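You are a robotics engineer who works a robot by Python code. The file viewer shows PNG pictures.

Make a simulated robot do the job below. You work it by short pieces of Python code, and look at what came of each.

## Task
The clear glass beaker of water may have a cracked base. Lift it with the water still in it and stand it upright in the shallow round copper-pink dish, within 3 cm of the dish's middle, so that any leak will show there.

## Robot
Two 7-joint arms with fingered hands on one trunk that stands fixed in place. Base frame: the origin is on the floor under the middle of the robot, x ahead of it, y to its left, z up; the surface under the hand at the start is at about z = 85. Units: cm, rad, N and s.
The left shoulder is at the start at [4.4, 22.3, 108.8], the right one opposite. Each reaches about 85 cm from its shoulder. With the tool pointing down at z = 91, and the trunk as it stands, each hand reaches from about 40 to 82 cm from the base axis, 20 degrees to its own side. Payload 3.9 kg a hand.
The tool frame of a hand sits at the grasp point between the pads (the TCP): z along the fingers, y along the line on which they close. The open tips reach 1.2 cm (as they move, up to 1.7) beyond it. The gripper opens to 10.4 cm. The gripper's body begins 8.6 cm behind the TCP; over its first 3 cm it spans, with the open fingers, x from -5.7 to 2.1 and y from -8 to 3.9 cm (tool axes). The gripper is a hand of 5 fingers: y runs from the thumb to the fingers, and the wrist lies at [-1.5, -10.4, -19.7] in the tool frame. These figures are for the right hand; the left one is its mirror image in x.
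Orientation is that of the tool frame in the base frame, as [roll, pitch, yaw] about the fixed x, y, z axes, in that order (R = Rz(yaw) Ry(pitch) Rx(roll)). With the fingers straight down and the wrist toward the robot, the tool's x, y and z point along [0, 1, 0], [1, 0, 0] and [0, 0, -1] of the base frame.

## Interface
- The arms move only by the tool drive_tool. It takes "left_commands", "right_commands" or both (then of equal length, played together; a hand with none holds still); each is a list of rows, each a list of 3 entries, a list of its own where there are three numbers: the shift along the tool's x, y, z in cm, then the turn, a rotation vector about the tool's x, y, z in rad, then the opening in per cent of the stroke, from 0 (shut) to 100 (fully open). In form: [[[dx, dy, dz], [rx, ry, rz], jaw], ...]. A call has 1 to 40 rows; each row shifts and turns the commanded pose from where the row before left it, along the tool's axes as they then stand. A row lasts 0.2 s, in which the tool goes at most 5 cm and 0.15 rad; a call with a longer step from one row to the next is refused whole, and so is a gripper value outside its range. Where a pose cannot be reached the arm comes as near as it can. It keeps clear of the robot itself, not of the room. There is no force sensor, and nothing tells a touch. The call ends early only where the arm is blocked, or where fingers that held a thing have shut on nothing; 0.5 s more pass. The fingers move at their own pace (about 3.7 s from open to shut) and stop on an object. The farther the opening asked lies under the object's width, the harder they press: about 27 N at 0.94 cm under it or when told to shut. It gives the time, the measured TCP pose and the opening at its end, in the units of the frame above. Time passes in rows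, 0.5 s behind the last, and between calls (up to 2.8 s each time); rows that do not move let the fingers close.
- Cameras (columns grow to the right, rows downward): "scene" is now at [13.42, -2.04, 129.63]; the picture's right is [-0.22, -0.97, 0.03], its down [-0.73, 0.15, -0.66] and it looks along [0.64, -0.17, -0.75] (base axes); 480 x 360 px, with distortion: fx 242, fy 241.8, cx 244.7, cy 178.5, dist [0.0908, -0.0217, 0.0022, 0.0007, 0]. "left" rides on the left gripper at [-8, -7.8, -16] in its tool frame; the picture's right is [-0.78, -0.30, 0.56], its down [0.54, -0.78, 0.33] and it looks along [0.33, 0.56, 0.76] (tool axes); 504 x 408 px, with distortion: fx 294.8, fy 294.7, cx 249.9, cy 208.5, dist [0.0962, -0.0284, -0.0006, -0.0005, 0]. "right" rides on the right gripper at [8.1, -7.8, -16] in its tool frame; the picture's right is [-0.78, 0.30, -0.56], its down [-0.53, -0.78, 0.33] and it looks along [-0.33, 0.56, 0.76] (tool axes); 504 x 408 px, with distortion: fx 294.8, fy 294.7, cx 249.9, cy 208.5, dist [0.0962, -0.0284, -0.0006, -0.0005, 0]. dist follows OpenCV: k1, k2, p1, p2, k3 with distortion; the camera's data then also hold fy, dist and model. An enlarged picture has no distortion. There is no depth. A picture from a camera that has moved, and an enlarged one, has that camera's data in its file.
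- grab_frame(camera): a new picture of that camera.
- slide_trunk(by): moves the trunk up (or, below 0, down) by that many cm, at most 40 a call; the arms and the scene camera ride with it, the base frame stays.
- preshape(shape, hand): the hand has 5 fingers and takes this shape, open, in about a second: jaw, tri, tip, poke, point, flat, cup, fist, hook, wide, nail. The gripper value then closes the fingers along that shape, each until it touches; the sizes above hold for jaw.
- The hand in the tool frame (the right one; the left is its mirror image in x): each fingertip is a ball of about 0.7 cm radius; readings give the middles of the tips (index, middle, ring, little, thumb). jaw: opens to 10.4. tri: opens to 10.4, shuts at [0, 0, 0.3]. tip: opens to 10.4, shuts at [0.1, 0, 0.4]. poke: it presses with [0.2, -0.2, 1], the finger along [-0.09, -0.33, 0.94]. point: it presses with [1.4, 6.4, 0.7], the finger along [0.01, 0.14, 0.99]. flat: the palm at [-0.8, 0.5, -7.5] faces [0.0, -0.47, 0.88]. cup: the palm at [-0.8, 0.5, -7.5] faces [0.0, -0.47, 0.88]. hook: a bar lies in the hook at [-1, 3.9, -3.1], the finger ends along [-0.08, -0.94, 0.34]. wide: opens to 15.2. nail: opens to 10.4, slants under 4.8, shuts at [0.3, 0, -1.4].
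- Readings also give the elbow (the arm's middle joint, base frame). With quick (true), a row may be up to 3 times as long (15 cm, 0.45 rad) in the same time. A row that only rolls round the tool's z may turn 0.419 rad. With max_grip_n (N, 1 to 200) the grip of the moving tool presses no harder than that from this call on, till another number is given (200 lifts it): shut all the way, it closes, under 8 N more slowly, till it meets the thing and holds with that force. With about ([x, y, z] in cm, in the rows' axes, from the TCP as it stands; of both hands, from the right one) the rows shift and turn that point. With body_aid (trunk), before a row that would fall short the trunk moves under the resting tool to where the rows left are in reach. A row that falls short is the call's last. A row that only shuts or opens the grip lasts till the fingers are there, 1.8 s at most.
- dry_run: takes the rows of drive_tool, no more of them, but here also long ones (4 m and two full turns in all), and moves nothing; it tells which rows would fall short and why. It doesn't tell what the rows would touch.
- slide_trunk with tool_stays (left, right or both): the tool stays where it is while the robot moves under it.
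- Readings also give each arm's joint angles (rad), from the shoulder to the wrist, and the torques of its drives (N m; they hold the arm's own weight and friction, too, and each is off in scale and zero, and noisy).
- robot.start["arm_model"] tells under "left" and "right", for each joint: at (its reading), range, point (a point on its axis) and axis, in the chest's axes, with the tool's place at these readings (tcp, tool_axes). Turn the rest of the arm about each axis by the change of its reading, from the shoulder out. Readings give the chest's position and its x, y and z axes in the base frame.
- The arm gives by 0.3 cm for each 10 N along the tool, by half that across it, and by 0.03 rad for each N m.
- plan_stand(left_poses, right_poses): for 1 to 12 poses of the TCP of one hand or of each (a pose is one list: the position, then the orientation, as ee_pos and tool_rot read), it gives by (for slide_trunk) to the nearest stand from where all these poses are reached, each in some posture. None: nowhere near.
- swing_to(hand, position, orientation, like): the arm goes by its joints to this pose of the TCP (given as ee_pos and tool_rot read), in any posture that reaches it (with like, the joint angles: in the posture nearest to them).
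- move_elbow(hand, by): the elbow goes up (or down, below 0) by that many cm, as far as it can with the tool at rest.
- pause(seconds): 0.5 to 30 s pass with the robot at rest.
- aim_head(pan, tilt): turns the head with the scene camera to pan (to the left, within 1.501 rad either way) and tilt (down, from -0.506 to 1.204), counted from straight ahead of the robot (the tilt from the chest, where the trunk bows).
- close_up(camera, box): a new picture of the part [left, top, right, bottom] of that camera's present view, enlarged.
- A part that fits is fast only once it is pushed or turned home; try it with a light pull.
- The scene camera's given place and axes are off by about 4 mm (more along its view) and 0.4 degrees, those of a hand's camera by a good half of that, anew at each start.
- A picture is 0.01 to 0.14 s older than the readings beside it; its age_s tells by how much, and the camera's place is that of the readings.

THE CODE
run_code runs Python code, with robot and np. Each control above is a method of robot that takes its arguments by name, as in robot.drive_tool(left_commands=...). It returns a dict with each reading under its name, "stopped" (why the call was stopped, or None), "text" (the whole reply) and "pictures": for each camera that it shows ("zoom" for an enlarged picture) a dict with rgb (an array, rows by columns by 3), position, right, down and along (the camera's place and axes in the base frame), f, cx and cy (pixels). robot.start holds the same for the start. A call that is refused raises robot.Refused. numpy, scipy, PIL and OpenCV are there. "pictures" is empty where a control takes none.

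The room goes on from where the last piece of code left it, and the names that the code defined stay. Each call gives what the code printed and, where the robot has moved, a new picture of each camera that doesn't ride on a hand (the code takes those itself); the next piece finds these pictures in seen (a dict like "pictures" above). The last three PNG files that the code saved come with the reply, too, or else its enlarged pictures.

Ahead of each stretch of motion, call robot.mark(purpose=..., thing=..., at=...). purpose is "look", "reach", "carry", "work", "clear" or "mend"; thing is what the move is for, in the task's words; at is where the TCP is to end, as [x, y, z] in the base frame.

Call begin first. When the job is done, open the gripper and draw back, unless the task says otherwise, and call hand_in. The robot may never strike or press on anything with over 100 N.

Request:
begin()

```text
The code runs in /workdir/runs/start0.
clock: 0.0
left_ee_pos: [50.0, 7.25, 107.54]
left_tool_rot: [-3.14, -0.002, 1.574]
left_opening: 10.33
left_shape: jaw
left_fingertips: [[-0.61, 5.83, 0.29], [1.09, 5.78, 0.38], [2.83, 6.04, 0.05], [4.3, 5.7, -1.84], [-0.02, -5.83, 0.24]]
left_joint angles: [1.672, 0.382, -0.922, 1.82, 1.009, -2.011, 1.105]
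left_joint torques: [13.52, -0.42, 6.89, 0.61, -0.7, 0.33, -0.04]
left_elbow: [35.27, 33.11, 109.16]
right_ee_pos: [42.11, -30.8, 106.8]
right_tool_rot: [-3.139, -0.001, 1.572]
right_opening: 10.36
right_shape: jaw
right_fingertips: [[0.59, 5.72, 0.27], [-1.15, 5.84, 0.43], [-2.83, 5.91, -0.03], [-4.28, 5.65, -1.85], [0.03, -5.97, 0.17]]
right_joint angles: [0.059, 2.089, 0.438, 2.14, 1.742, -1.091, 0.815]
right_joint torques: [7.32, 9.36, 5.77, -4.05, -0.58, 0.53, 0.02]
right_elbow: [7.33, -50.09, 125.63]
trunk travel left (down, up): [-20.9, 18.3]
chest position: [0.58, -0.16, 109.3]
chest axes: [[0.9926, 0.0003, -0.1211], [-0.0002, 1.0, 0.0012], [0.1211, -0.0011, 0.9926]]
head pan, tilt: [-0.225, 0.728]
at 0 s; pictures: scene
```

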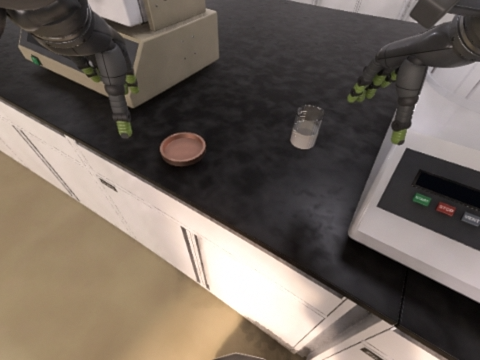

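```python
from PIL import Image
import cv2
print(robot.start.keys())
print(robot.start['arm_model'])
P=robot.start['pictures']['scene']
print({k:v for k,v in P.items() if k!='rgb'})
Image.fromarray(P['rgb']).resize((1440,1080),Image.LANCZOS).save('s0.png')
L=robot.grab_frame(camera='left');R=robot.grab_frame(camera='right')
PL=L['pictures']['left'];PR=R['pictures']['right']
Image.fromarray(PL['rgb']).resize((1008,816),Image.LANCZOS).save('l0.png')
Image.fromarray(PR['rgb']).resize((1008,816),Image.LANCZOS).save('r0.png')
print({k:v for k,v in PL.items() if k!='rgb'});print({k:v for k,v in PR.items() if k!='rgb'})
```

```text
dict_keys(['stopped', 'text', 'clock', 'left_ee_pos', 'left_tool_rot', 'left_opening', 'left_shape', 'left_fingertips', 'left_joint angles', 'left_joint torques', 'left_elbow', 'right_ee_pos', 'right_tool_rot', 'right_opening', 'right_shape', 'right_fingertips', 'right_joint angles', 'right_joint torques', 'right_elbow', 'trunk travel left (down, up)', 'chest position', 'chest axes', 'head pan, tilt', 'pictures', 'arm_model'])
{'left': {'at': [1.6715, 0.38188, -0.92153, 1.82003, 1.00828, -2.0101, 1.1041], 'range': [[-1.15192, 2.96706], [-0.40143, 2.56563], [-2.56563, 2.56563], [0.03491, 2.51327], [-2.86234, 2.86234], [-2.00713, 2.00713], [-3.00197, 3.00197]], 'point': [[3.87, 15.48, 0.03], [3.87, 22.43, 0.03], [12.94, 26.09, 0.95], [34.58, 33.16, 4.37], [36.48, 25.71, 10.57], [36.45, 9.1, 22.7], [40.27, 9.1, 18.74]], 'axis': [[-0.0001, -1.0, 0.0012], [-0.1017, 0.0012, 0.9948], [-0.9232, -0.3727, -0.094], [0.3051, -0.562, -0.7688], [0.0012, 0.8075, -0.5899], [-0.6428, -0.4512, -0.619], [-0.6938, 0.0004, 0.7202]], 'slides': [False, False, False, False, False, False, False], 'tcp': [49.2, 7.59, 4.38], 'tool_axes': [[-0.0008, 1.0, -0.0013], [0.9927, 0.0009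, 0.1207], [0.1207, -0.0012, -0.9927]]}, 'right': {'at': [0.05899, 2.08846, 0.4379, 2.13942, 1.74184, -1.09048, 0.81437], 'range': [[-1.15192, 2.96706], [-0.40143, 2.56563], [-2.56563, 2.56563], [0.03491, 2.51327], [-2.86234, 2.86234], [-2.00713, 2.00713], [-3.00197, 3.00197]], 'point': [[3.87, -15.23, 0.07], [3.87, -22.18, 0.08], [3.57, -30.71, 4.94], [4.65, -50.21, 17.14], [12.9, -45.2, 19.29], [28.51, -31.95, 21.12], [32.32, -31.95, 17.16]], 'axis': [[-0.0001, -1.0, 0.0012], [-0.9982, 0.0001, -0.0602], [-0.0299, -0.8684, 0.495], [-0.4706, 0.4491, 0.7595], [0.7592, 0.6447, 0.0892], [0.5232, -0.686, 0.5057], [0.6942, -0.0011, -0.7198]], 'slides': [False, False, False, False, False, False, False], 'tcp': [41.27, -30.47, 2.81], 'tool_axes': [[0.0005, 1.0, -0.0011], [0.9926, -0.0004, 0.1212], [0.1212, -0.0011, -0.9926]]}}
{'position': array([ 13.42,  -2.04, 129.63]), 'right': array([-0.2217, -0.9748,  0.0259]), 'down': array([-0.7344,  0.1494, -0.6621]), 'along': array([ 0.6415, -0.1658, -0.749 ]), 'f': 242.0, 'cx': 244.7, 'cy': 178.5, 'fy': 241.8, 'dist': array([ 0.0908, -0.0217,  0.0022,  0.0007,  0.    ]), 'model': 'radial', 'age_s': 0.132}
{'position': array([ 42.41,  -0.69, 123.54]), 'right': array([-0.2957, -0.7762, -0.5568]), 'down': array([-0.7784,  0.5336, -0.3305]), 'along': array([ 0.5537,  0.3358, -0.7621]), 'f': 294.8, 'cx': 249.9, 'cy': 208.5, 'fy': 294.7, 'dist': array([ 0.0962, -0.0284, -0.0006, -0.0005,  0.    ]), 'model': 'radial', 'age_s': 0.121}
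{'position': array([ 34.27, -22.7 , 122.84]), 'right': array([ 0.2962, -0.777 ,  0.5555]), 'down': array([-0.7776, -0.534 , -0.3322]), 'along': array([ 0.5548, -0.3335, -0.7623]), 'f': 294.8, 'cx': 249.9, 'cy': 208.5, 'fy': 294.7, 'dist': array([ 0.0962, -0.0284, -0.0006, -0.0005,  0.    ]), 'model': 'radial', 'age_s': 0.109}
at 0 s; pictures: s0.png, l0.png, r0.png
```

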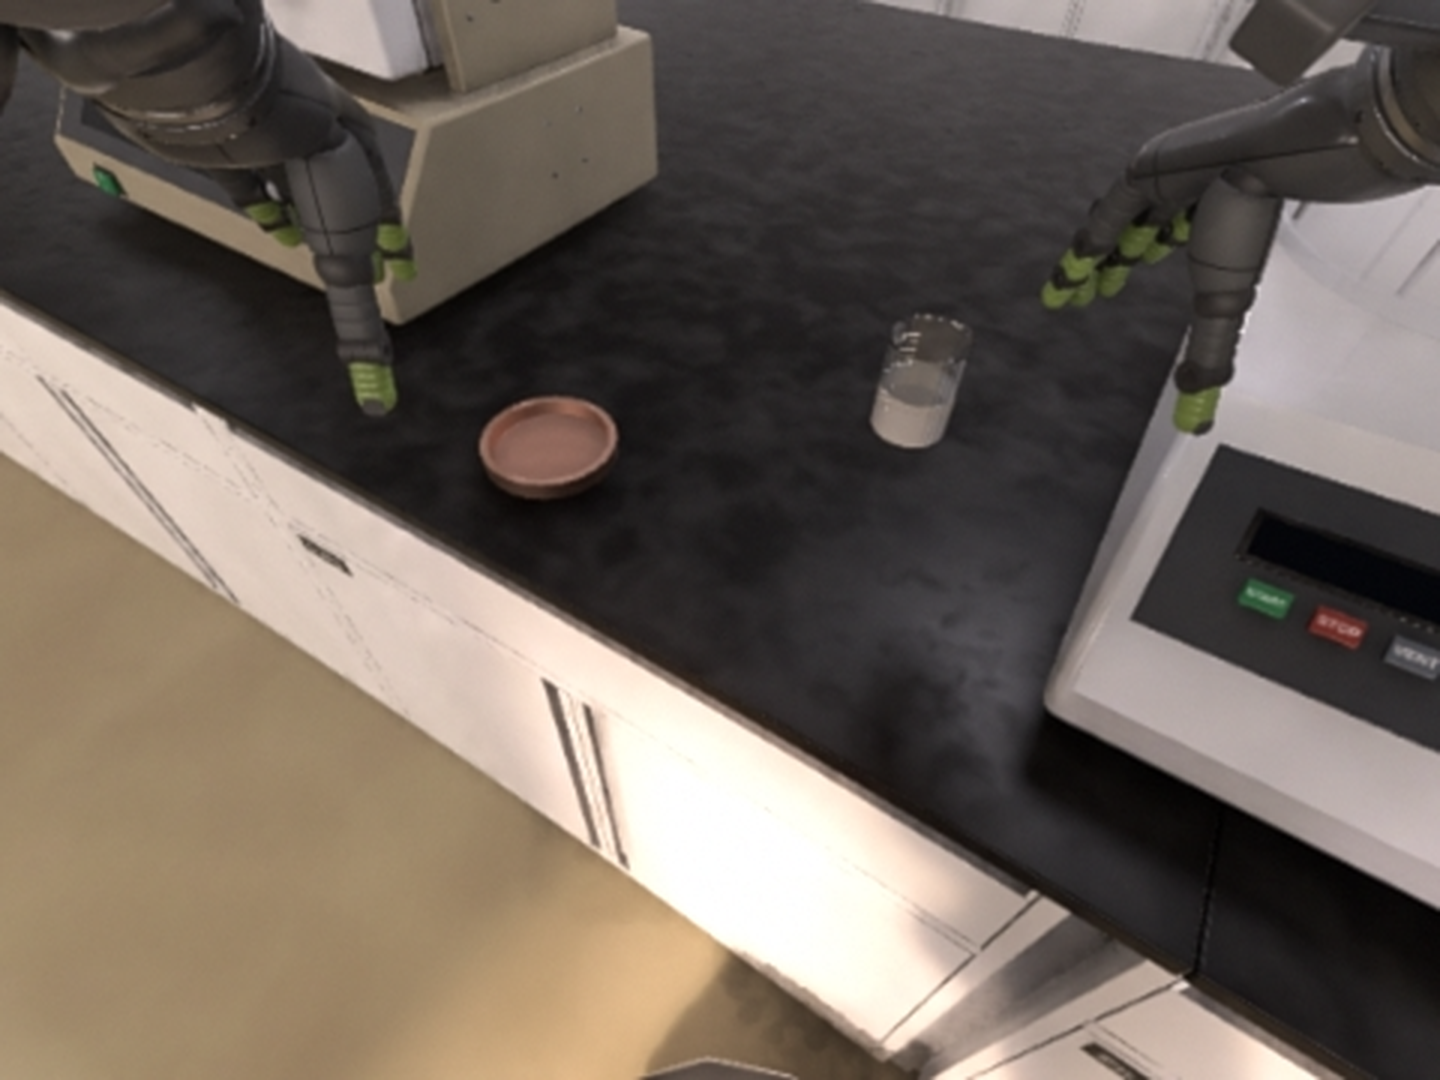

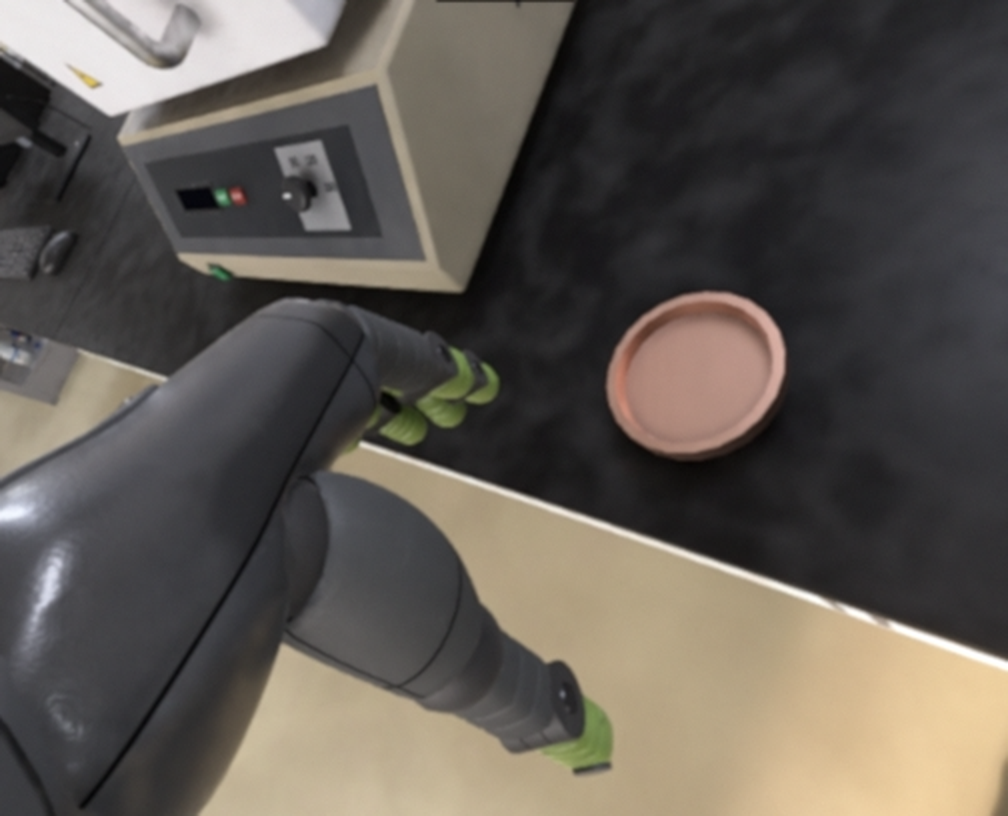

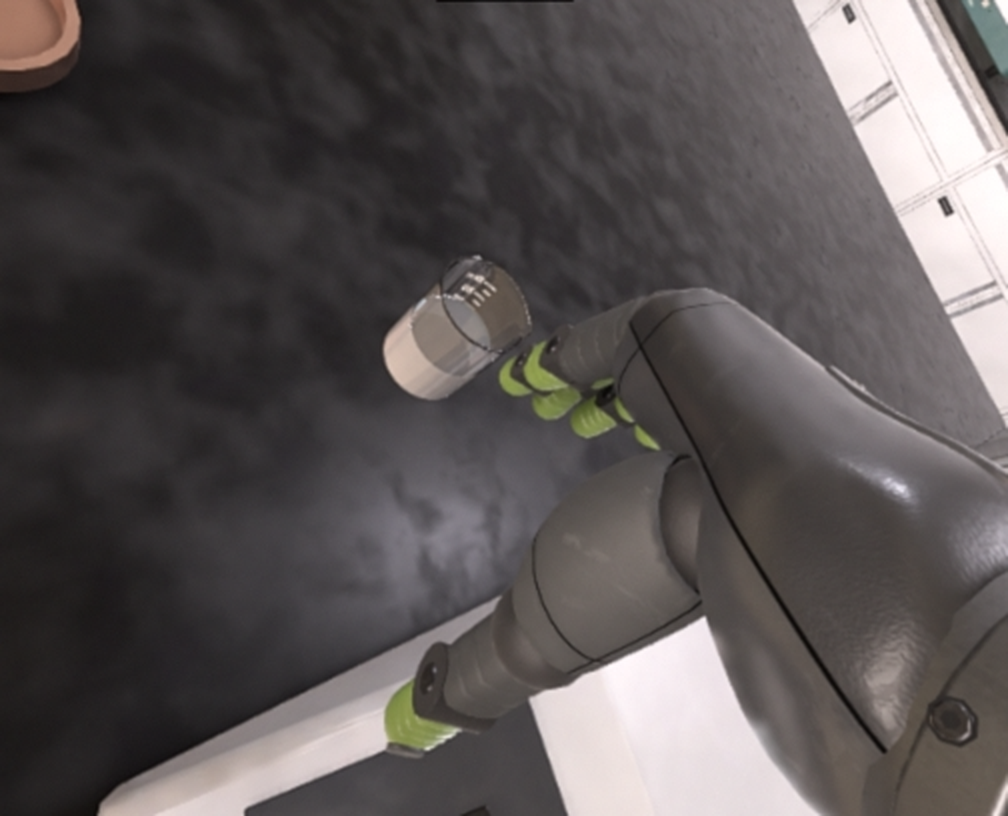

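```python
def cu(cam,box,name):
    z=robot.close_up(camera=cam,box=box)['pictures']['zoom']
    Image.fromarray(z['rgb']).save(name)
    print(name,z['rgb'].shape,{k:v for k,v in z.items() if k!='rgb'})
    return z
Zsb=cu('scene',[272,95,342,160],'zsb.png')
Zrb=cu('right',[180,115,280,215],'zrb.png')
Zsd=cu('scene',[148,115,218,180],'zsd.png')
```

```text
zsb.png (358, 480, 3) {'position': array([ 13.42,  -2.04, 129.63]), 'right': array([-0.2217, -0.9748,  0.0259]), 'down': array([-0.7344,  0.1494, -0.6621]), 'along': array([ 0.6415, -0.1658, -0.749 ]), 'f': 1345.4, 'cx': -101.6, 'cy': 460.3, 'age_s': 0.132}
zrb.png (408, 504, 3) {'position': array([ 34.27, -22.7 , 122.84]), 'right': array([ 0.2962, -0.777 ,  0.5555]), 'down': array([-0.7776, -0.534 , -0.3322]), 'along': array([ 0.5548, -0.3335, -0.7623]), 'f': 1215.3, 'cx': 333.2, 'cy': 381.4, 'age_s': 0.109}
zsd.png (358, 480, 3) {'position': array([ 13.42,  -2.04, 129.63]), 'right': array([-0.2217, -0.9748,  0.0259]), 'down': array([-0.7344,  0.1494, -0.6621]), 'along': array([ 0.6415, -0.1658, -0.749 ]), 'f': 1340.5, 'cx': 578.1, 'cy': 350.1, 'age_s': 0.132}
at 0 s; pictures: zsb.png, zrb.png, zsd.png
```

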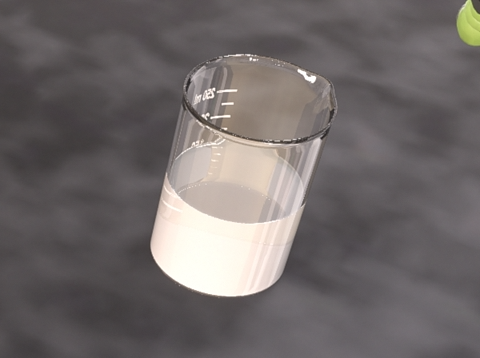

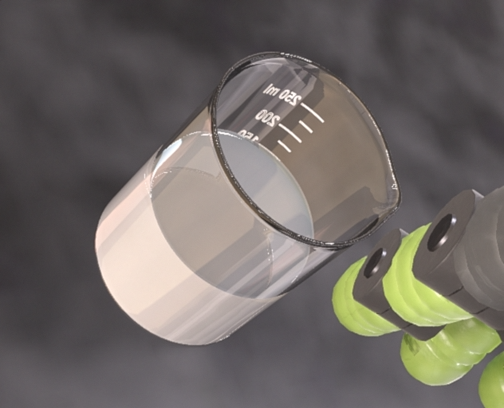

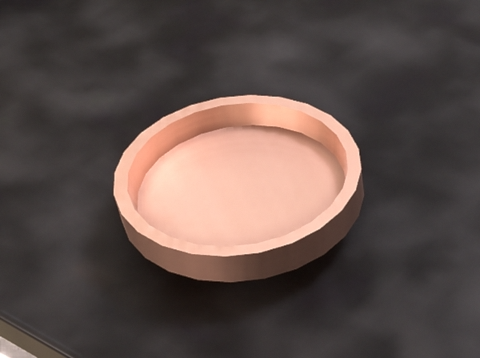

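```python
Zld=cu('left',[295,135,405,240],'zld.png')
for n,z in (('a',Zsb),('b',Zrb),('c',Zld)):
    h,w=z['rgb'].shape[:2]
    Image.fromarray(z['rgb']).resize((w*2,h*2),Image.LANCZOS).save(f'big{n}.png')
```

```text
zld.png (408, 504, 3) {'position': array([ 42.41,  -0.69, 123.54]), 'right': array([-0.2957, -0.7762, -0.5568]), 'down': array([-0.7784,  0.5336, -0.3305]), 'along': array([ 0.5537,  0.3358, -0.7621]), 'f': 1154.1, 'cx': -132.5, 'cy': 285.3, 'age_s': 0.121}
at 0 s; pictures: biga.png, bigb.png, bigc.png
```

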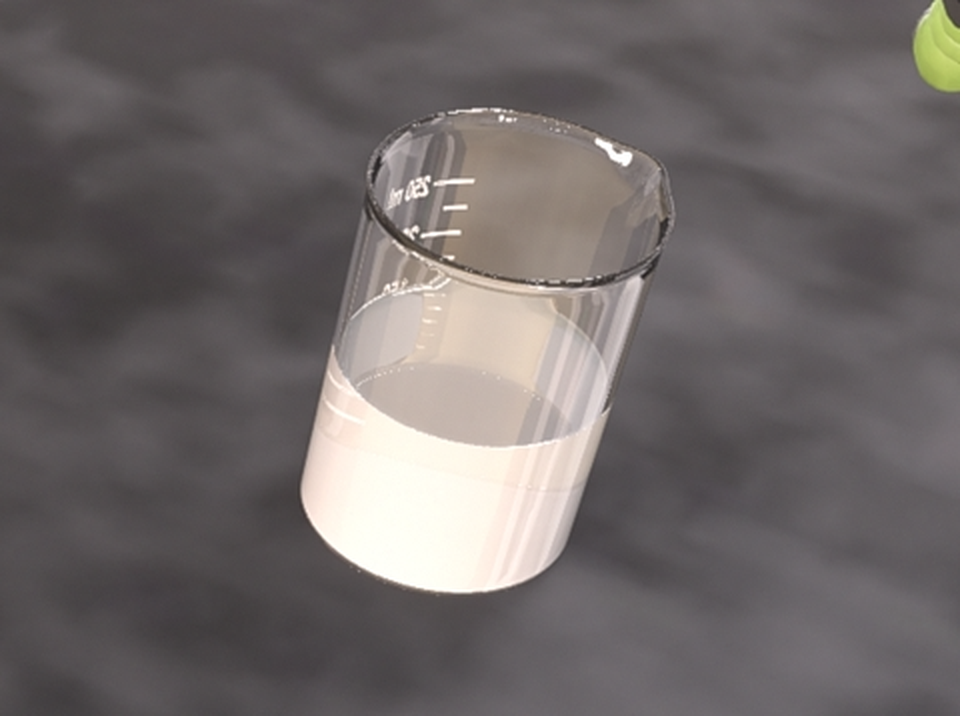

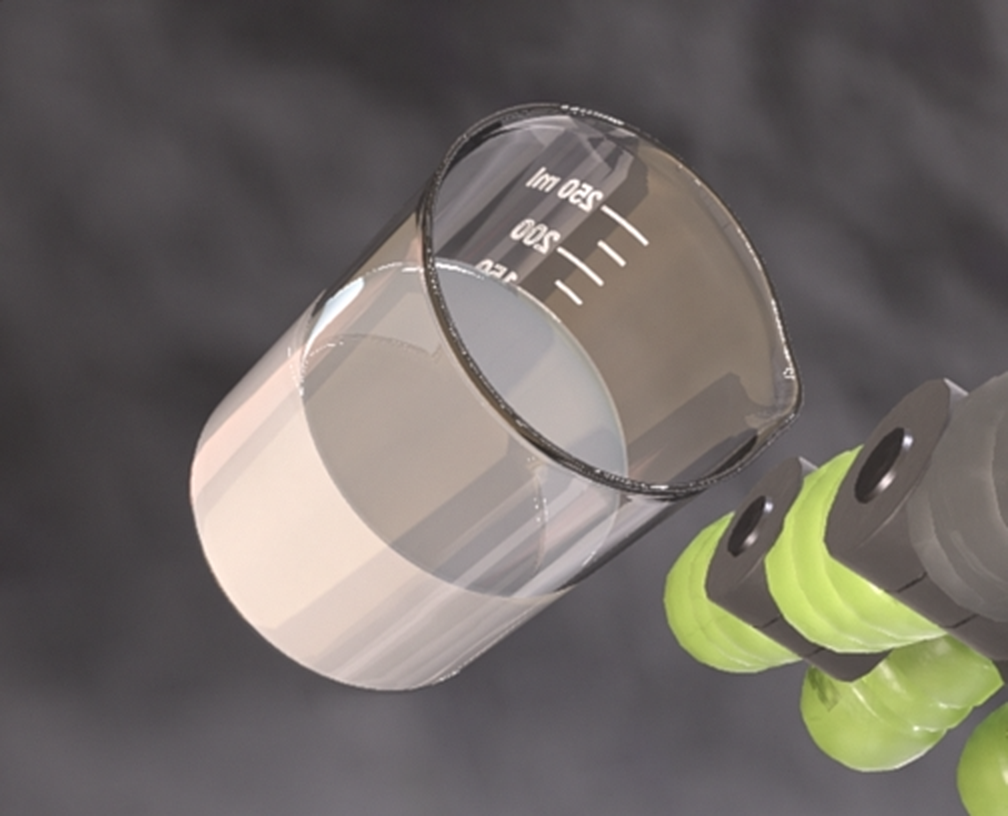

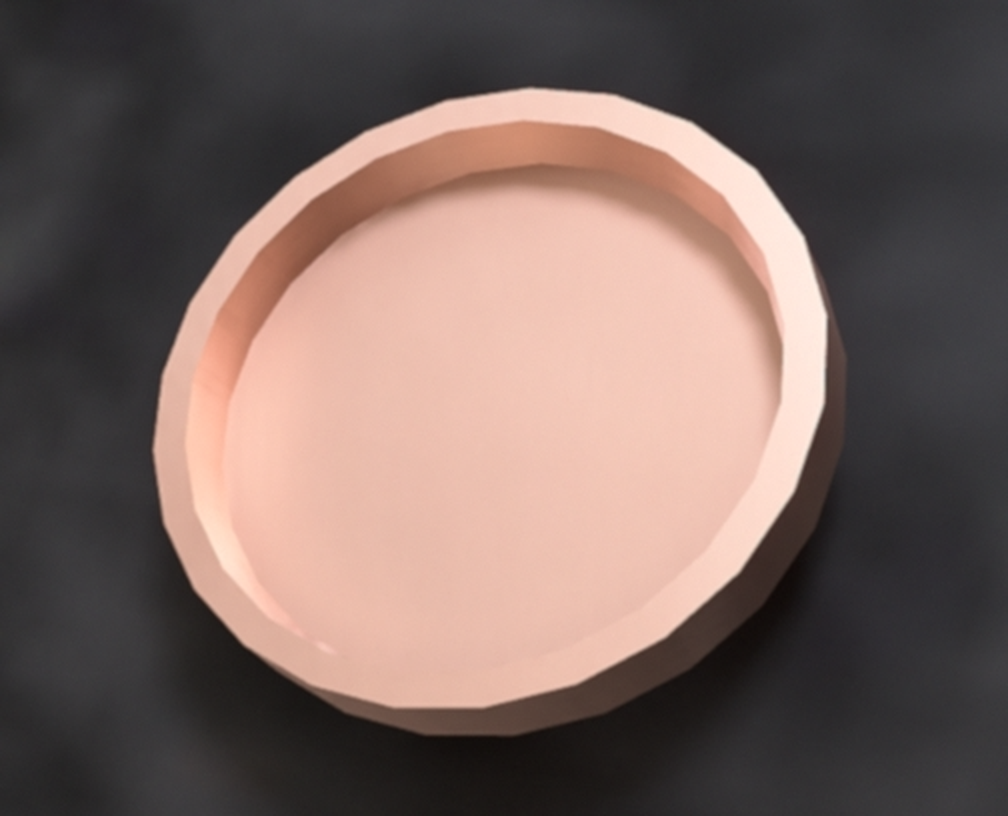

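```python
from scipy.optimize import least_squares
from scipy.spatial.transform import Rotation as Rot
def ray(z,u,v):
    if 'dist' in z:
        K=np.array([[z['f'],0,z['cx']],[0,z.get('fy',z['f']),z['cy']],[0,0,1]])
        x,y=cv2.undistortPoints(np.array([[[u,v]]],float),K,np.array(z['dist']))[0,0]
    else: x,y=(u-z['cx'])/z['f'],(v-z['cy'])/z['f']
    d=x*np.array(z['right'])+y*np.array(z['down'])+np.array(z['along'])
    return d/np.linalg.norm(d)
def onz(z,u,v,h):
    d=ray(z,u,v);p=np.array(z['position']);return p+d*(h-p[2])/d[2]
def proj(z,X):
    X=np.atleast_2d(X)-z['position'];c=np.stack([X@z['right'],X@z['down'],X@z['along']],1)
    K=np.array([[z['f'],0,z['cx']],[0,z.get('fy',z['f']),z['cy']],[0,0,1]])
    return cv2.projectPoints(c,np.zeros(3),np.zeros(3),K,np.array(z.get('dist',np.zeros(5))))[0][:,0]
def tri(obs):
    A=np.zeros((3,3));b=np.zeros(3)
    for z,u,v in obs:
        d=ray(z,u,v);M=np.eye(3)-np.outer(d,d);A+=M;b+=M@z['position']
    X=np.linalg.solve(A,b)
    return X,[float(np.linalg.norm(np.cross(X-z['position'],ray(z,u,v)))) for z,u,v in obs]
def half(pts): return [((u-.5)/2,(v-.5)/2) for u,v in pts]
def fitc(sets,x0,h=None):
    def f(x):
        hh=x[3] if h is None else h
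        return [np.linalg.norm(onz(z,u,v,hh)[:2]-x[:2])-x[2] for z,pts in sets for u,v in pts]
    r=least_squares(f,x0 if h is None else x0[:3]);return r.x.round(2),np.std(r.fun).round(3)
bs=half([(368,180),(380,148),(420,120),(485,108),(550,117),(385,222),(440,263),(500,280),(560,284),(620,274),(660,248)])
br=half([(540,106),(480,127),(440,175),(424,235),(440,315),(490,395),(560,455),(640,487),(700,485),(620,122),(690,175),(745,240)])
print('rim',fitc([(Zsb,bs),(Zrb,br)],[58,-28,3.5,94]))
ws=half([(336,370),(380,414),(440,438),(500,447),(560,441),(600,418),(360,308),(410,290),(570,320)])
wr=half([(302,400),(330,475),(390,548),(460,588),(520,597),(626,450),(600,375),(540,305),(480,272),(400,262)])
print('water',fitc([(Zsb,ws),(Zrb,wr)],[58,-28,3.5,90]))
bbs=half([(303,510),(325,546),(370,576),(420,591),(470,594),(520,584),(556,560)])
bbr=half([(192,500),(207,560),(250,625),(310,670),(380,690),(430,686)])
print('base',fitc([(Zsb,bbs),(Zrb,bbr)],[58,-28,3.5,85]))
dl=half([(531,87),(615,95),(692,122),(757,170),(804,236),(827,317),(824,404),(795,493),(739,573),(665,637),(578,682),(485,707),(394,707),(310,685),(241,644),(193,588),(163,523),(153,450),(162,376),(190,303),(236,236),(297,177),(366,131),(446,100)])
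ds=[(113,190),(117,168),(137,138),(175,112),(223,98),(255,95),(300,102),(340,123),(358,150),(360,178),(345,205),(310,233),(270,249),(230,255),(185,252),(148,237),(122,213)]
print('dish',fitc([(Zsd,ds),(Zld,dl)],[58,0,6,87]))
for h in (86,86.5,87,87.5):print(h,fitc([(Zsd,ds)],[58,0,6],h),fitc([(Zld,dl)],[58,0,6],h))
di=half([(525,121),(598,127),(667,153),(724,195),(765,254),(783,325),(781,402),(755,479),(706,550),(640,608),(257,603),(218,555),(193,500),(188,440),(195,373),(220,310),(260,252),(315,198),(377,159),(447,132)])
df=half([(541,164),(612,170),(677,194),(731,234),(768,289),(468,174),(397,200),(337,238),(287,288),(250,345),(228,407),(224,470)])
dfs=[(245,125),(200,133),(165,153),(143,180),(137,205),(290,129),(325,148),(345,175)]
print('floor',fitc([(Zsd,dfs),(Zld,df)],[58,0,6,86]))
db=half([(425,735),(515,736),(605,713),(690,668),(762,605),(816,527),(844,442),(846,358)])
dbs=[(128,240),(160,268),(195,279),(225,282),(265,278),(300,266),(335,246),(358,218)]
print('dbottom',fitc([(Zsd,dbs),(Zld,db)],[58,0,6,85]))
```

```text
rim (array([ 62.12, -31.22,   3.51,  94.49]), np.float64(0.053))
water (array([ 62.25, -31.3 ,   3.33,  89.56]), np.float64(0.062))
base (array([-38836.72,  12281.63,  40798.01,     85.79]), np.float64(0.846))
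dish (array([62.4 ,  1.4 ,  5.57, 88.61]), np.float64(0.19))
86 (array([65.5 ,  1.95,  5.9 ]), np.float64(0.027)) (array([63.91,  1.31,  5.99]), np.float64(0.014))
86.5 (array([64.9 ,  1.91,  5.83]), np.float64(0.027)) (array([63.62,  1.28,  5.91]), np.float64(0.014))
87 (array([64.3 ,  1.86,  5.76]), np.float64(0.027)) (array([63.34,  1.26,  5.83]), np.float64(0.014))
87.5 (array([63.7 ,  1.82,  5.69]), np.float64(0.027)) (array([63.05,  1.23,  5.75]), np.float64(0.014))
floor (array([62.17,  1.44,  4.89, 87.5 ]), np.float64(0.208))
dbottom (array([62.73,  1.52,  5.89, 87.04]), np.float64(0.139))
at 0 s; pictures: none, as the robot has not moved
```

```python
def cu2(cam,box,name):
    z=robot.close_up(camera=cam,box=box)['pictures']['zoom']
    h,w=z['rgb'].shape[:2]
    Image.fromarray(z['rgb']).resize((w*2,h*2),Image.LANCZOS).save(name)
    return z
Zrd=cu2('right',[0,0,80,65],'zrd.png')
Zsf=cu2('scene',[100,30,210,125],'zsf.png')
Zlf=cu2('left',[150,20,300,160],'zlf.png')
```

```text
at 0 s; pictures: zrd.png, zsf.png, zlf.png
```

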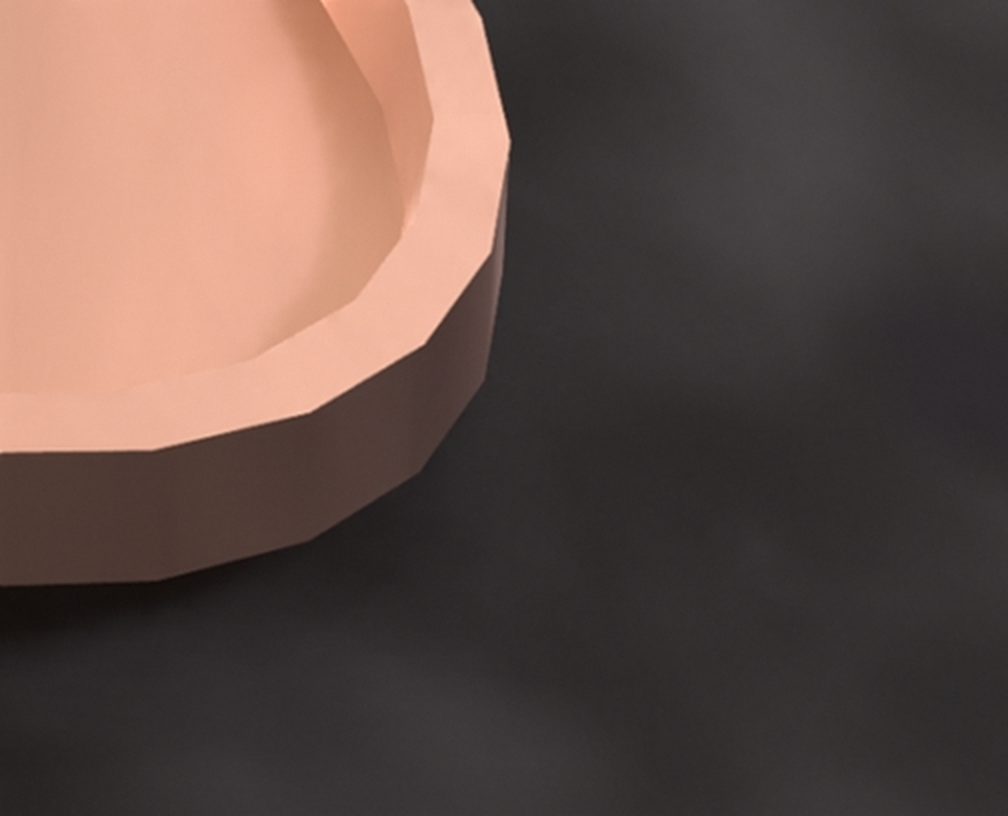

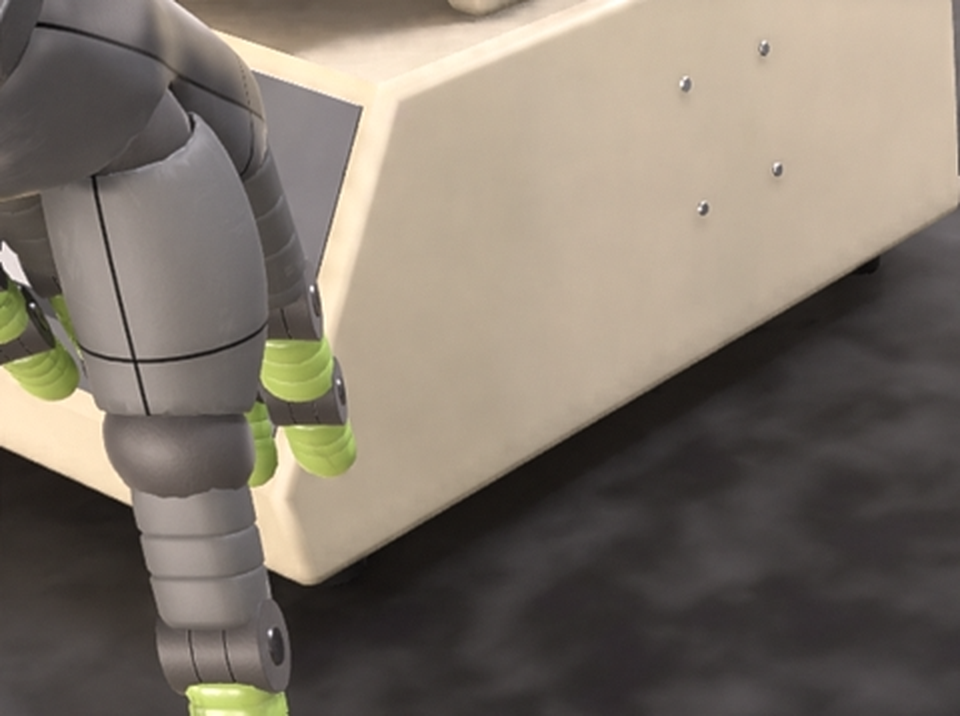

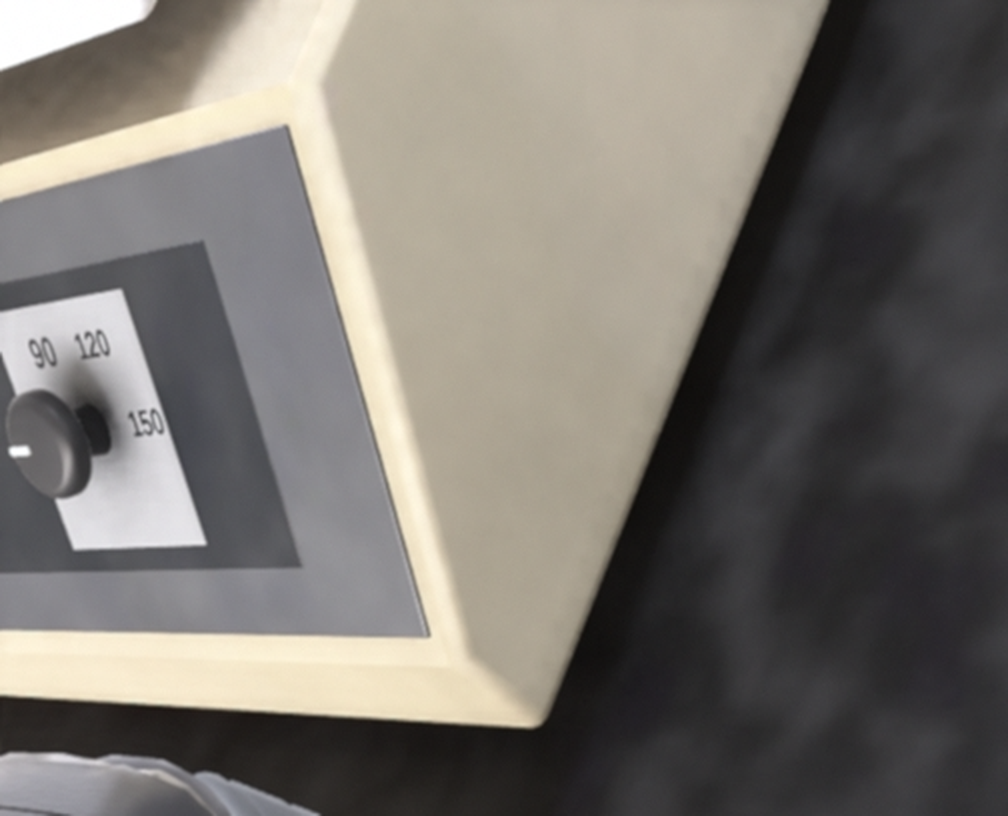

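```python
dr=half([(483,17),(511,141),(492,253),(425,344),(310,412),(157,450),(2,452)])
drb=half([(486,377),(421,470),(309,541),(158,580),(2,585)])
drf=half([(322,2),(380,105),(402,205)])
print('dish l+r',fitc([(Zrd,dr),(Zld,dl)],[62,1,6,87]))
print('dish s+r',fitc([(Zrd,dr),(Zsd,ds)],[62,1,6,87]))
print('dishb l+r',fitc([(Zrd,drb),(Zld,db)],[62,1,6,85]))
print(tri([(Zsf,*half([(362,106)])[0]),(Zlf,*half([(288,125)])[0])]))
print(tri([(Zsf,*half([(310,585)])[0]),(Zlf,*half([(540,726)])[0])]))
def adj(z,e):
    z=dict(z);R=Rot.from_rotvec(e[3:]).as_matrix()
    z['position']=np.array(z['position'])+e[:3]
    for k in('right','down','along'):z[k]=R@z[k]
    return z
def circ_res(z,pts,c,r,h):
    out=[]
    for u,v in pts:
        X=onz(z,u,v,h);out.append((np.linalg.norm(X[:2]-c)-r)/0.06)
    return out
def F(x):
    es,el,er=x[0:6],x[6:12],x[12:18]
    bx,by,rr,hr,rw,hw,rb,h0,dx,dy,rd,hd,ri,hf=x[18:32];C=x[32:35];hb=x[35]
    b=np.array([bx,by]);d=np.array([dx,dy])
    S=lambda z:adj(z,es);Lf=lambda z:adj(z,el);Rg=lambda z:adj(z,er)
    o=[]
    o+=circ_res(S(Zsb),bs,b,rr,hr)+circ_res(Rg(Zrb),br,b,rr,hr)
    o+=circ_res(S(Zsb),ws,b,rw,hw)+circ_res(Rg(Zrb),wr,b,rw,hw)
    o+=circ_res(S(Zsb),bbs,b,rb,hb)+circ_res(Rg(Zrb),bbr,b,rb,hb)
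    o+=circ_res(S(Zsd),ds,d,rd,hd)+circ_res(Lf(Zld),dl,d,rd,hd)+circ_res(Rg(Zrd),dr,d,rd,hd)
    o+=circ_res(S(Zsd),dbs,d,rd,h0)+circ_res(Lf(Zld),db,d,rd,h0)+circ_res(Rg(Zrd),drb,d,rd,h0)
    o+=circ_res(Lf(Zld),di,d,ri,hd)+circ_res(Lf(Zld),df,d,ri,hf)+circ_res(S(Zsd),dfs,d,ri,hf)+circ_res(Rg(Zrd),drf,d,ri,hf)
    o+=list((proj(S(Zsf),C)[0]-half([(362,106)])[0])/1.)+list((proj(Lf(Zlf),C)[0]-half([(288,125)])[0])/1.)
    o+=[(hb-h0-0.2)/0.2,(rb-3.3)/0.2]
    o+=list(es[:3]/0.4)+list(es[3:]/0.006)+list(el[:3]/0.22)+list(el[3:]/0.004)+list(er[:3]/0.22)+list(er[3:]/0.004)
    return np.array(o)
x0=np.r_[np.zeros(18),62.1,-31.2,3.5,94.5,3.3,89.5,3.3,85,63,1.3,5.8,87,5.1,85.6,78,12,105,85.2]
x0[32:35]=tri([(Zsf,*half([(362,106)])[0]),(Zlf,*half([(288,125)])[0])])[0]
r=least_squares(F,x0,x_scale='jac');np.set_printoptions(suppress=True,precision=3,linewidth=150)
sd=np.sqrt(np.diag(np.linalg.inv(r.jac.T@r.jac)))
print(r.x[:18].reshape(3,6),np.std(r.fun))
for n,v,s in zip('bx,by,rr,hr,rw,hw,rb,h0,dx,dy,rd,hd,ri,hf,cx,cy,cz,hb'.split(','),r.x[18:],sd[18:]):print(n,round(v,2),round(s,2))
ES,EL,ER=r.x[:18].reshape(3,6)
Zsc=cu2('scene',[330,0,480,150],'zsc.png')
Zsc2=cu2('scene',[330,130,480,310],'zsc2.png')
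Zrc=cu2('right',[30,260,430,408],'zrc.png')
```

```text
dish l+r (array([62.31,  1.16,  5.54, 88.8 ]), np.float64(0.017))
dish s+r (array([63.21,  1.77,  5.65, 87.9 ]), np.float64(0.039))
dishb l+r (array([62.33,  1.18,  5.57, 87.26]), np.float64(0.012))
(array([ 90.03875323,   8.8466721 , 102.32162883]), [0.38788872549015946, 0.38788872549016773])
(array([82.56563049, 14.40428378, 87.96508084]), [0.3997657646340838, 0.39976576463408076])
[[ 0.54  -0.366  0.118 -0.005  0.004 -0.002]
 [ 0.003 -0.054 -0.182 -0.005 -0.001  0.005]
 [-0.166  0.164  0.146 -0.001  0.001 -0.004]] 0.886520134854713
bx 60.86 0.35
by -30.9 0.28
rr 3.39 0.04
hr 95.67 0.36
rw 3.2 0.04
hw 91.03 0.41
rb 3.32 0.06
h0 87.46 0.44
dx 62.06 0.35
dy 1.01 0.22
rd 5.46 0.06
hd 89.08 0.43
ri 4.81 0.06
hf 87.74 0.44
cx 85.8 1.43
cy 7.8 0.37
cz 103.87 0.59
hb 86.71 0.45
at 0 s; pictures: zsc.png, zsc2.png, zrc.png
```

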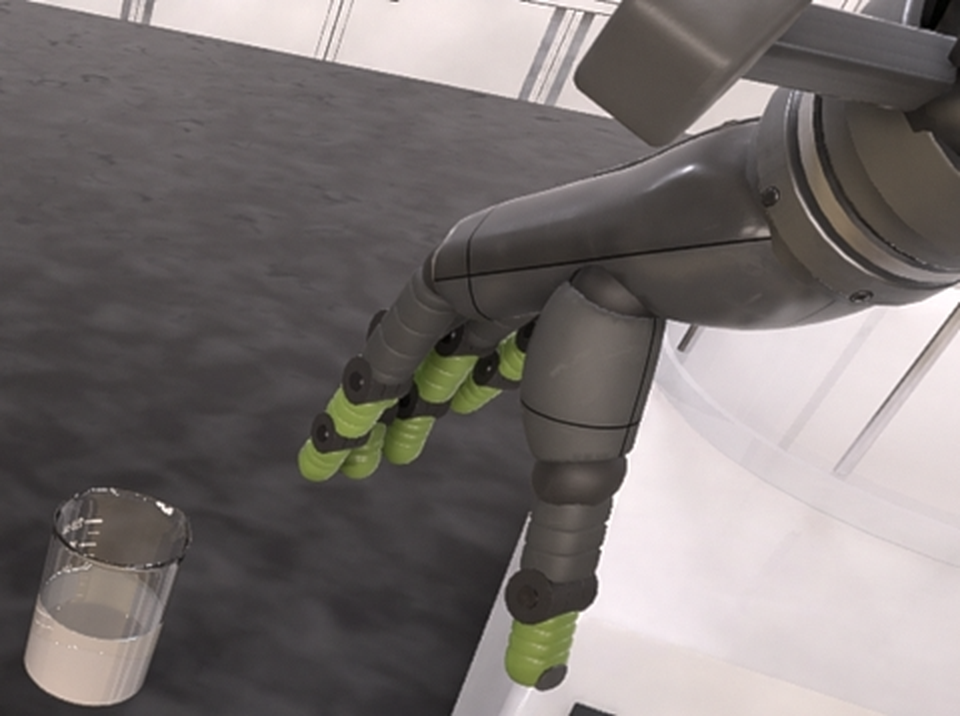

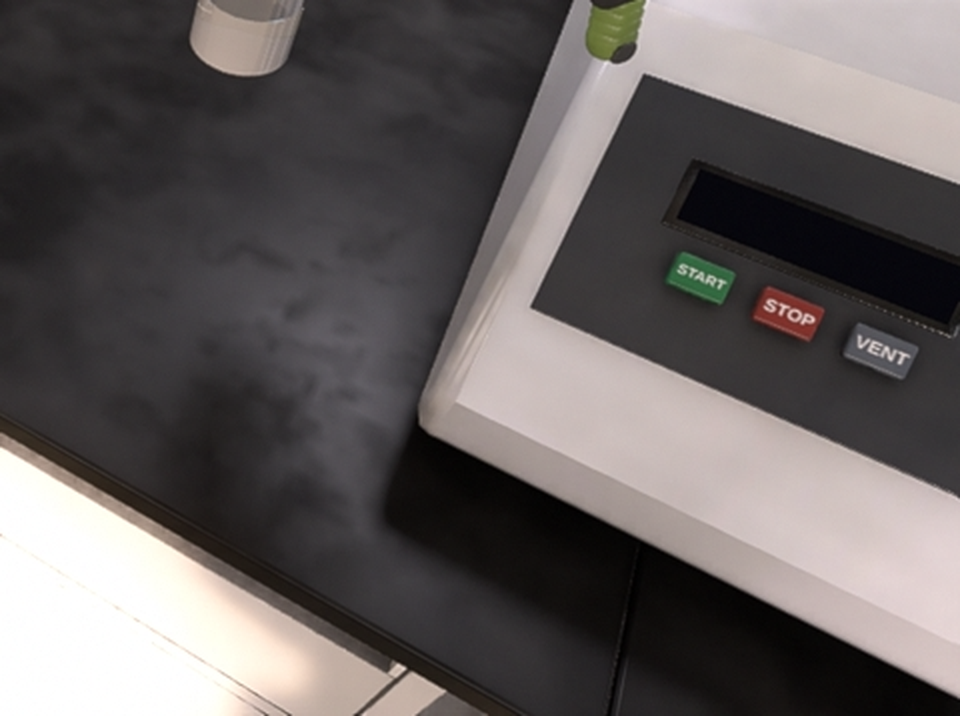

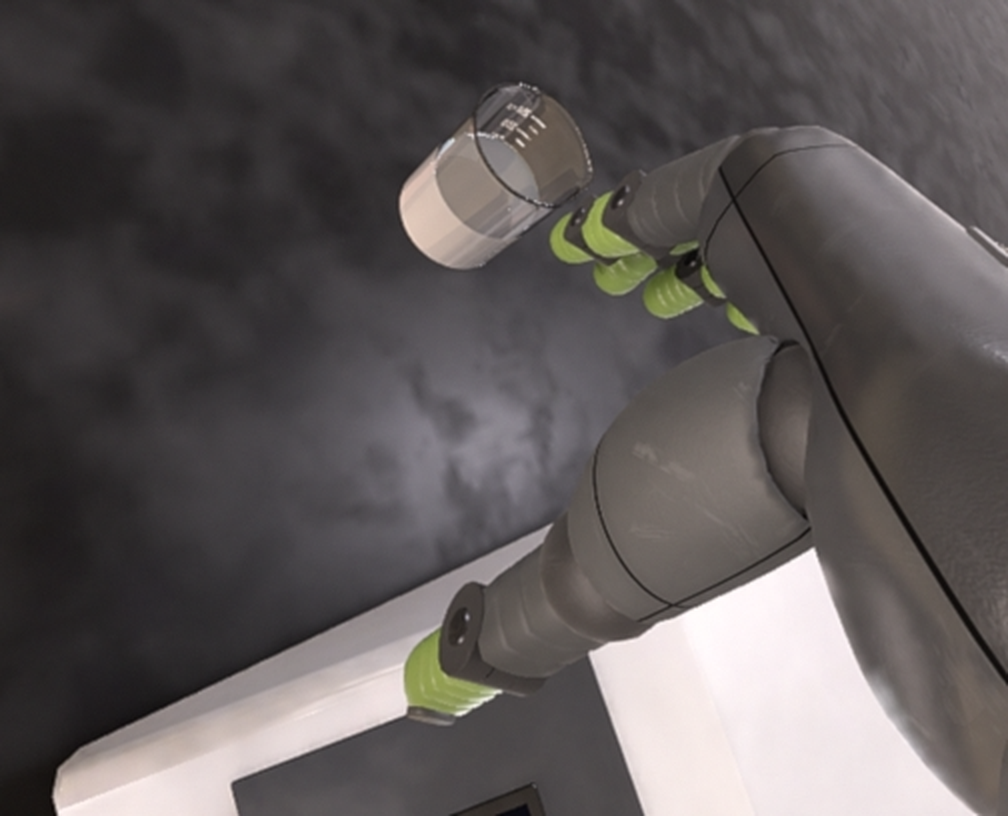

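```python
pts=[ [('s',Zsf,(362,106)),('l',Zlf,(288,125))],
      [('s',Zsc2,(531,308)),('r',Zrc,(232,782))],
      [('s',Zsc2,(643,73)),('r',Zrc,(589,651))],
      [('s',Zsc2,(692,159)),('r',Zrc,(534,784))],
      [('s',Zsc,(323,433)),('r',Zrb,(750,525))],
      [('s',Zsc,(357,381)),('r',Zrb,(884,464))]]
X0=[tri([(z,*half([p])[0]) for c,z,p in o]) for o in pts]
for a in X0:print(a)
def F(x):
    es,el,er=x[0:6],x[6:12],x[12:18];E={'s':es,'l':el,'r':er}
    bx,by,rr,hr,rw,hw,rb,h0,dx,dy,rd,hd,ri,hf,hb=x[18:33]
    b=np.array([bx,by]);d=np.array([dx,dy])
    S=lambda z:adj(z,es);Lf=lambda z:adj(z,el);Rg=lambda z:adj(z,er)
    o=[]
    o+=circ_res(S(Zsb),bs,b,rr,hr)+circ_res(Rg(Zrb),br,b,rr,hr)
    o+=circ_res(S(Zsb),ws,b,rw,hw)+circ_res(Rg(Zrb),wr,b,rw,hw)
    o+=circ_res(S(Zsb),bbs,b,rb,hb)+circ_res(Rg(Zrb),bbr,b,rb,hb)
    o+=circ_res(S(Zsd),ds,d,rd,hd)+circ_res(Lf(Zld),dl,d,rd,hd)+circ_res(Rg(Zrd),dr,d,rd,hd)
    o+=circ_res(S(Zsd),dbs,d,rd,h0)+circ_res(Lf(Zld),db,d,rd,h0)+circ_res(Rg(Zrd),drb,d,rd,h0)
    o+=circ_res(Lf(Zld),di,d,ri,hd)+circ_res(Lf(Zld),df,d,ri,hf)+circ_res(S(Zsd),dfs,d,ri,hf)+circ_res(Rg(Zrd),drf,d,ri,hf)
    for i,ob in enumerate(pts):
        for c,z,p in ob:o+=list((proj(adj(z,E[c]),x[33+3*i:36+3*i])[0]-half([p])[0])/1.)
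    o+=[(hb-85.3)/0.6,(rb-rw-0.05)/0.15]
    o+=list(es[:3]/0.4)+list(es[3:]/0.006)+list(el[:3]/0.22)+list(el[3:]/0.004)+list(er[:3]/0.22)+list(er[3:]/0.004)
    return np.array(o)
x0=np.r_[np.zeros(18),62.1,-31.2,3.5,94.5,3.3,89.5,3.3,87,63,1.3,5.8,88.5,5.1,87.3,85.2,np.concatenate([a[0] for a in X0])]
r=least_squares(F,x0,x_scale='jac')
sd=np.sqrt(np.diag(np.linalg.inv(r.jac.T@r.jac)))
print(r.x[:18].reshape(3,6),np.std(r.fun))
for n,v,s in zip('bx,by,rr,hr,rw,hw,rb,h0,dx,dy,rd,hd,ri,hf,hb'.split(','),r.x[18:],sd[18:]):print(n,round(v,2),round(s,2))
print(r.x[33:].reshape(-1,3))
ES,EL,ER=r.x[:18].reshape(3,6);XB=r.x.copy()
PS=adj(P,ES)
print('edge',[onz(PS,u/3,v/3,85) for u,v in((0,287),(500,575),(1180,970))])
print('machine corner',tri([(adj(Zsc2,ES),210,212),(adj(Zrc,ER),28,385)]))
print('machine left lower edge', [onz(adj(Zsc2,ES),u/2,v/2,87) for u,v in((420,410),(500,190),(573,0))],[onz(adj(Zrc,ER),u/2,v/2,87) for u,v in((80,748),(300,637),(548,526))])
Zw=cu2('scene',[380,0,480,120],'zw.png')
Zrw=cu2('right',[250,250,504,408],'zrw.png')
```

```text
(array([ 90.039,   8.847, 102.322]), [0.38788872549015946, 0.38788872549016773])
(array([ 32.758, -31.101,  94.25 ]), [0.07897018359253812, 0.07897018359254404])
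(array([ 39.382, -37.824, 101.057]), [0.053321497883922056, 0.053321497883925636])
(array([ 35.51 , -38.301,  99.415]), [0.012819072153140081, 0.012819072153120932])
(array([ 47.268, -29.038, 108.303]), [0.10794261655482203, 0.10794261655482118])
(array([ 46.361, -28.835, 110.701]), [0.124451478912688, 0.1244514789127017])
[[ 0.586 -0.075  0.038 -0.004  0.005 -0.005]
 [ 0.076  0.079 -0.221 -0.003 -0.     0.004]
 [-0.254 -0.057  0.118  0.003 -0.001 -0.   ]] 0.7522735208823157
bx 61.4 0.32
by -31.06 0.26
rr 3.44 0.04
hr 95.13 0.29
rw 3.25 0.03
hw 90.42 0.33
rb 3.33 0.05
h0 87.35 0.35
dx 62.17 0.31
dy 1.2 0.21
rd 5.48 0.05
hd 88.95 0.34
ri 4.82 0.05
hf 87.6 0.36
hb 85.98 0.36
[[ 86.103   7.945 103.726]
 [ 32.61  -30.813  95.067]
 [ 38.998 -37.331 101.798]
 [ 35.252 -37.785 100.195]
 [ 46.914 -28.898 108.67 ]
 [ 46.079 -28.724 110.993]]
edge [array([99.876, 53.23 , 85.   ]), array([51.583,  6.141, 85.   ]), array([ 17.534, -28.476,  85.   ])]
machine corner (array([ 31.026, -26.922,  89.145]), [0.0566335175933048, 0.056633517593298516])
machine left lower edge [array([ 32.583, -28.663,  87.   ]), array([ 44.825, -40.593,  87.   ]), array([ 60.204, -55.914,  87.   ])] [array([ 31.683, -27.483,  87.   ]), array([ 37.696, -33.164,  87.   ]), array([ 47.238, -43.091,  87.   ])]
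at 0 s; pictures: zw.png, zrw.png
```

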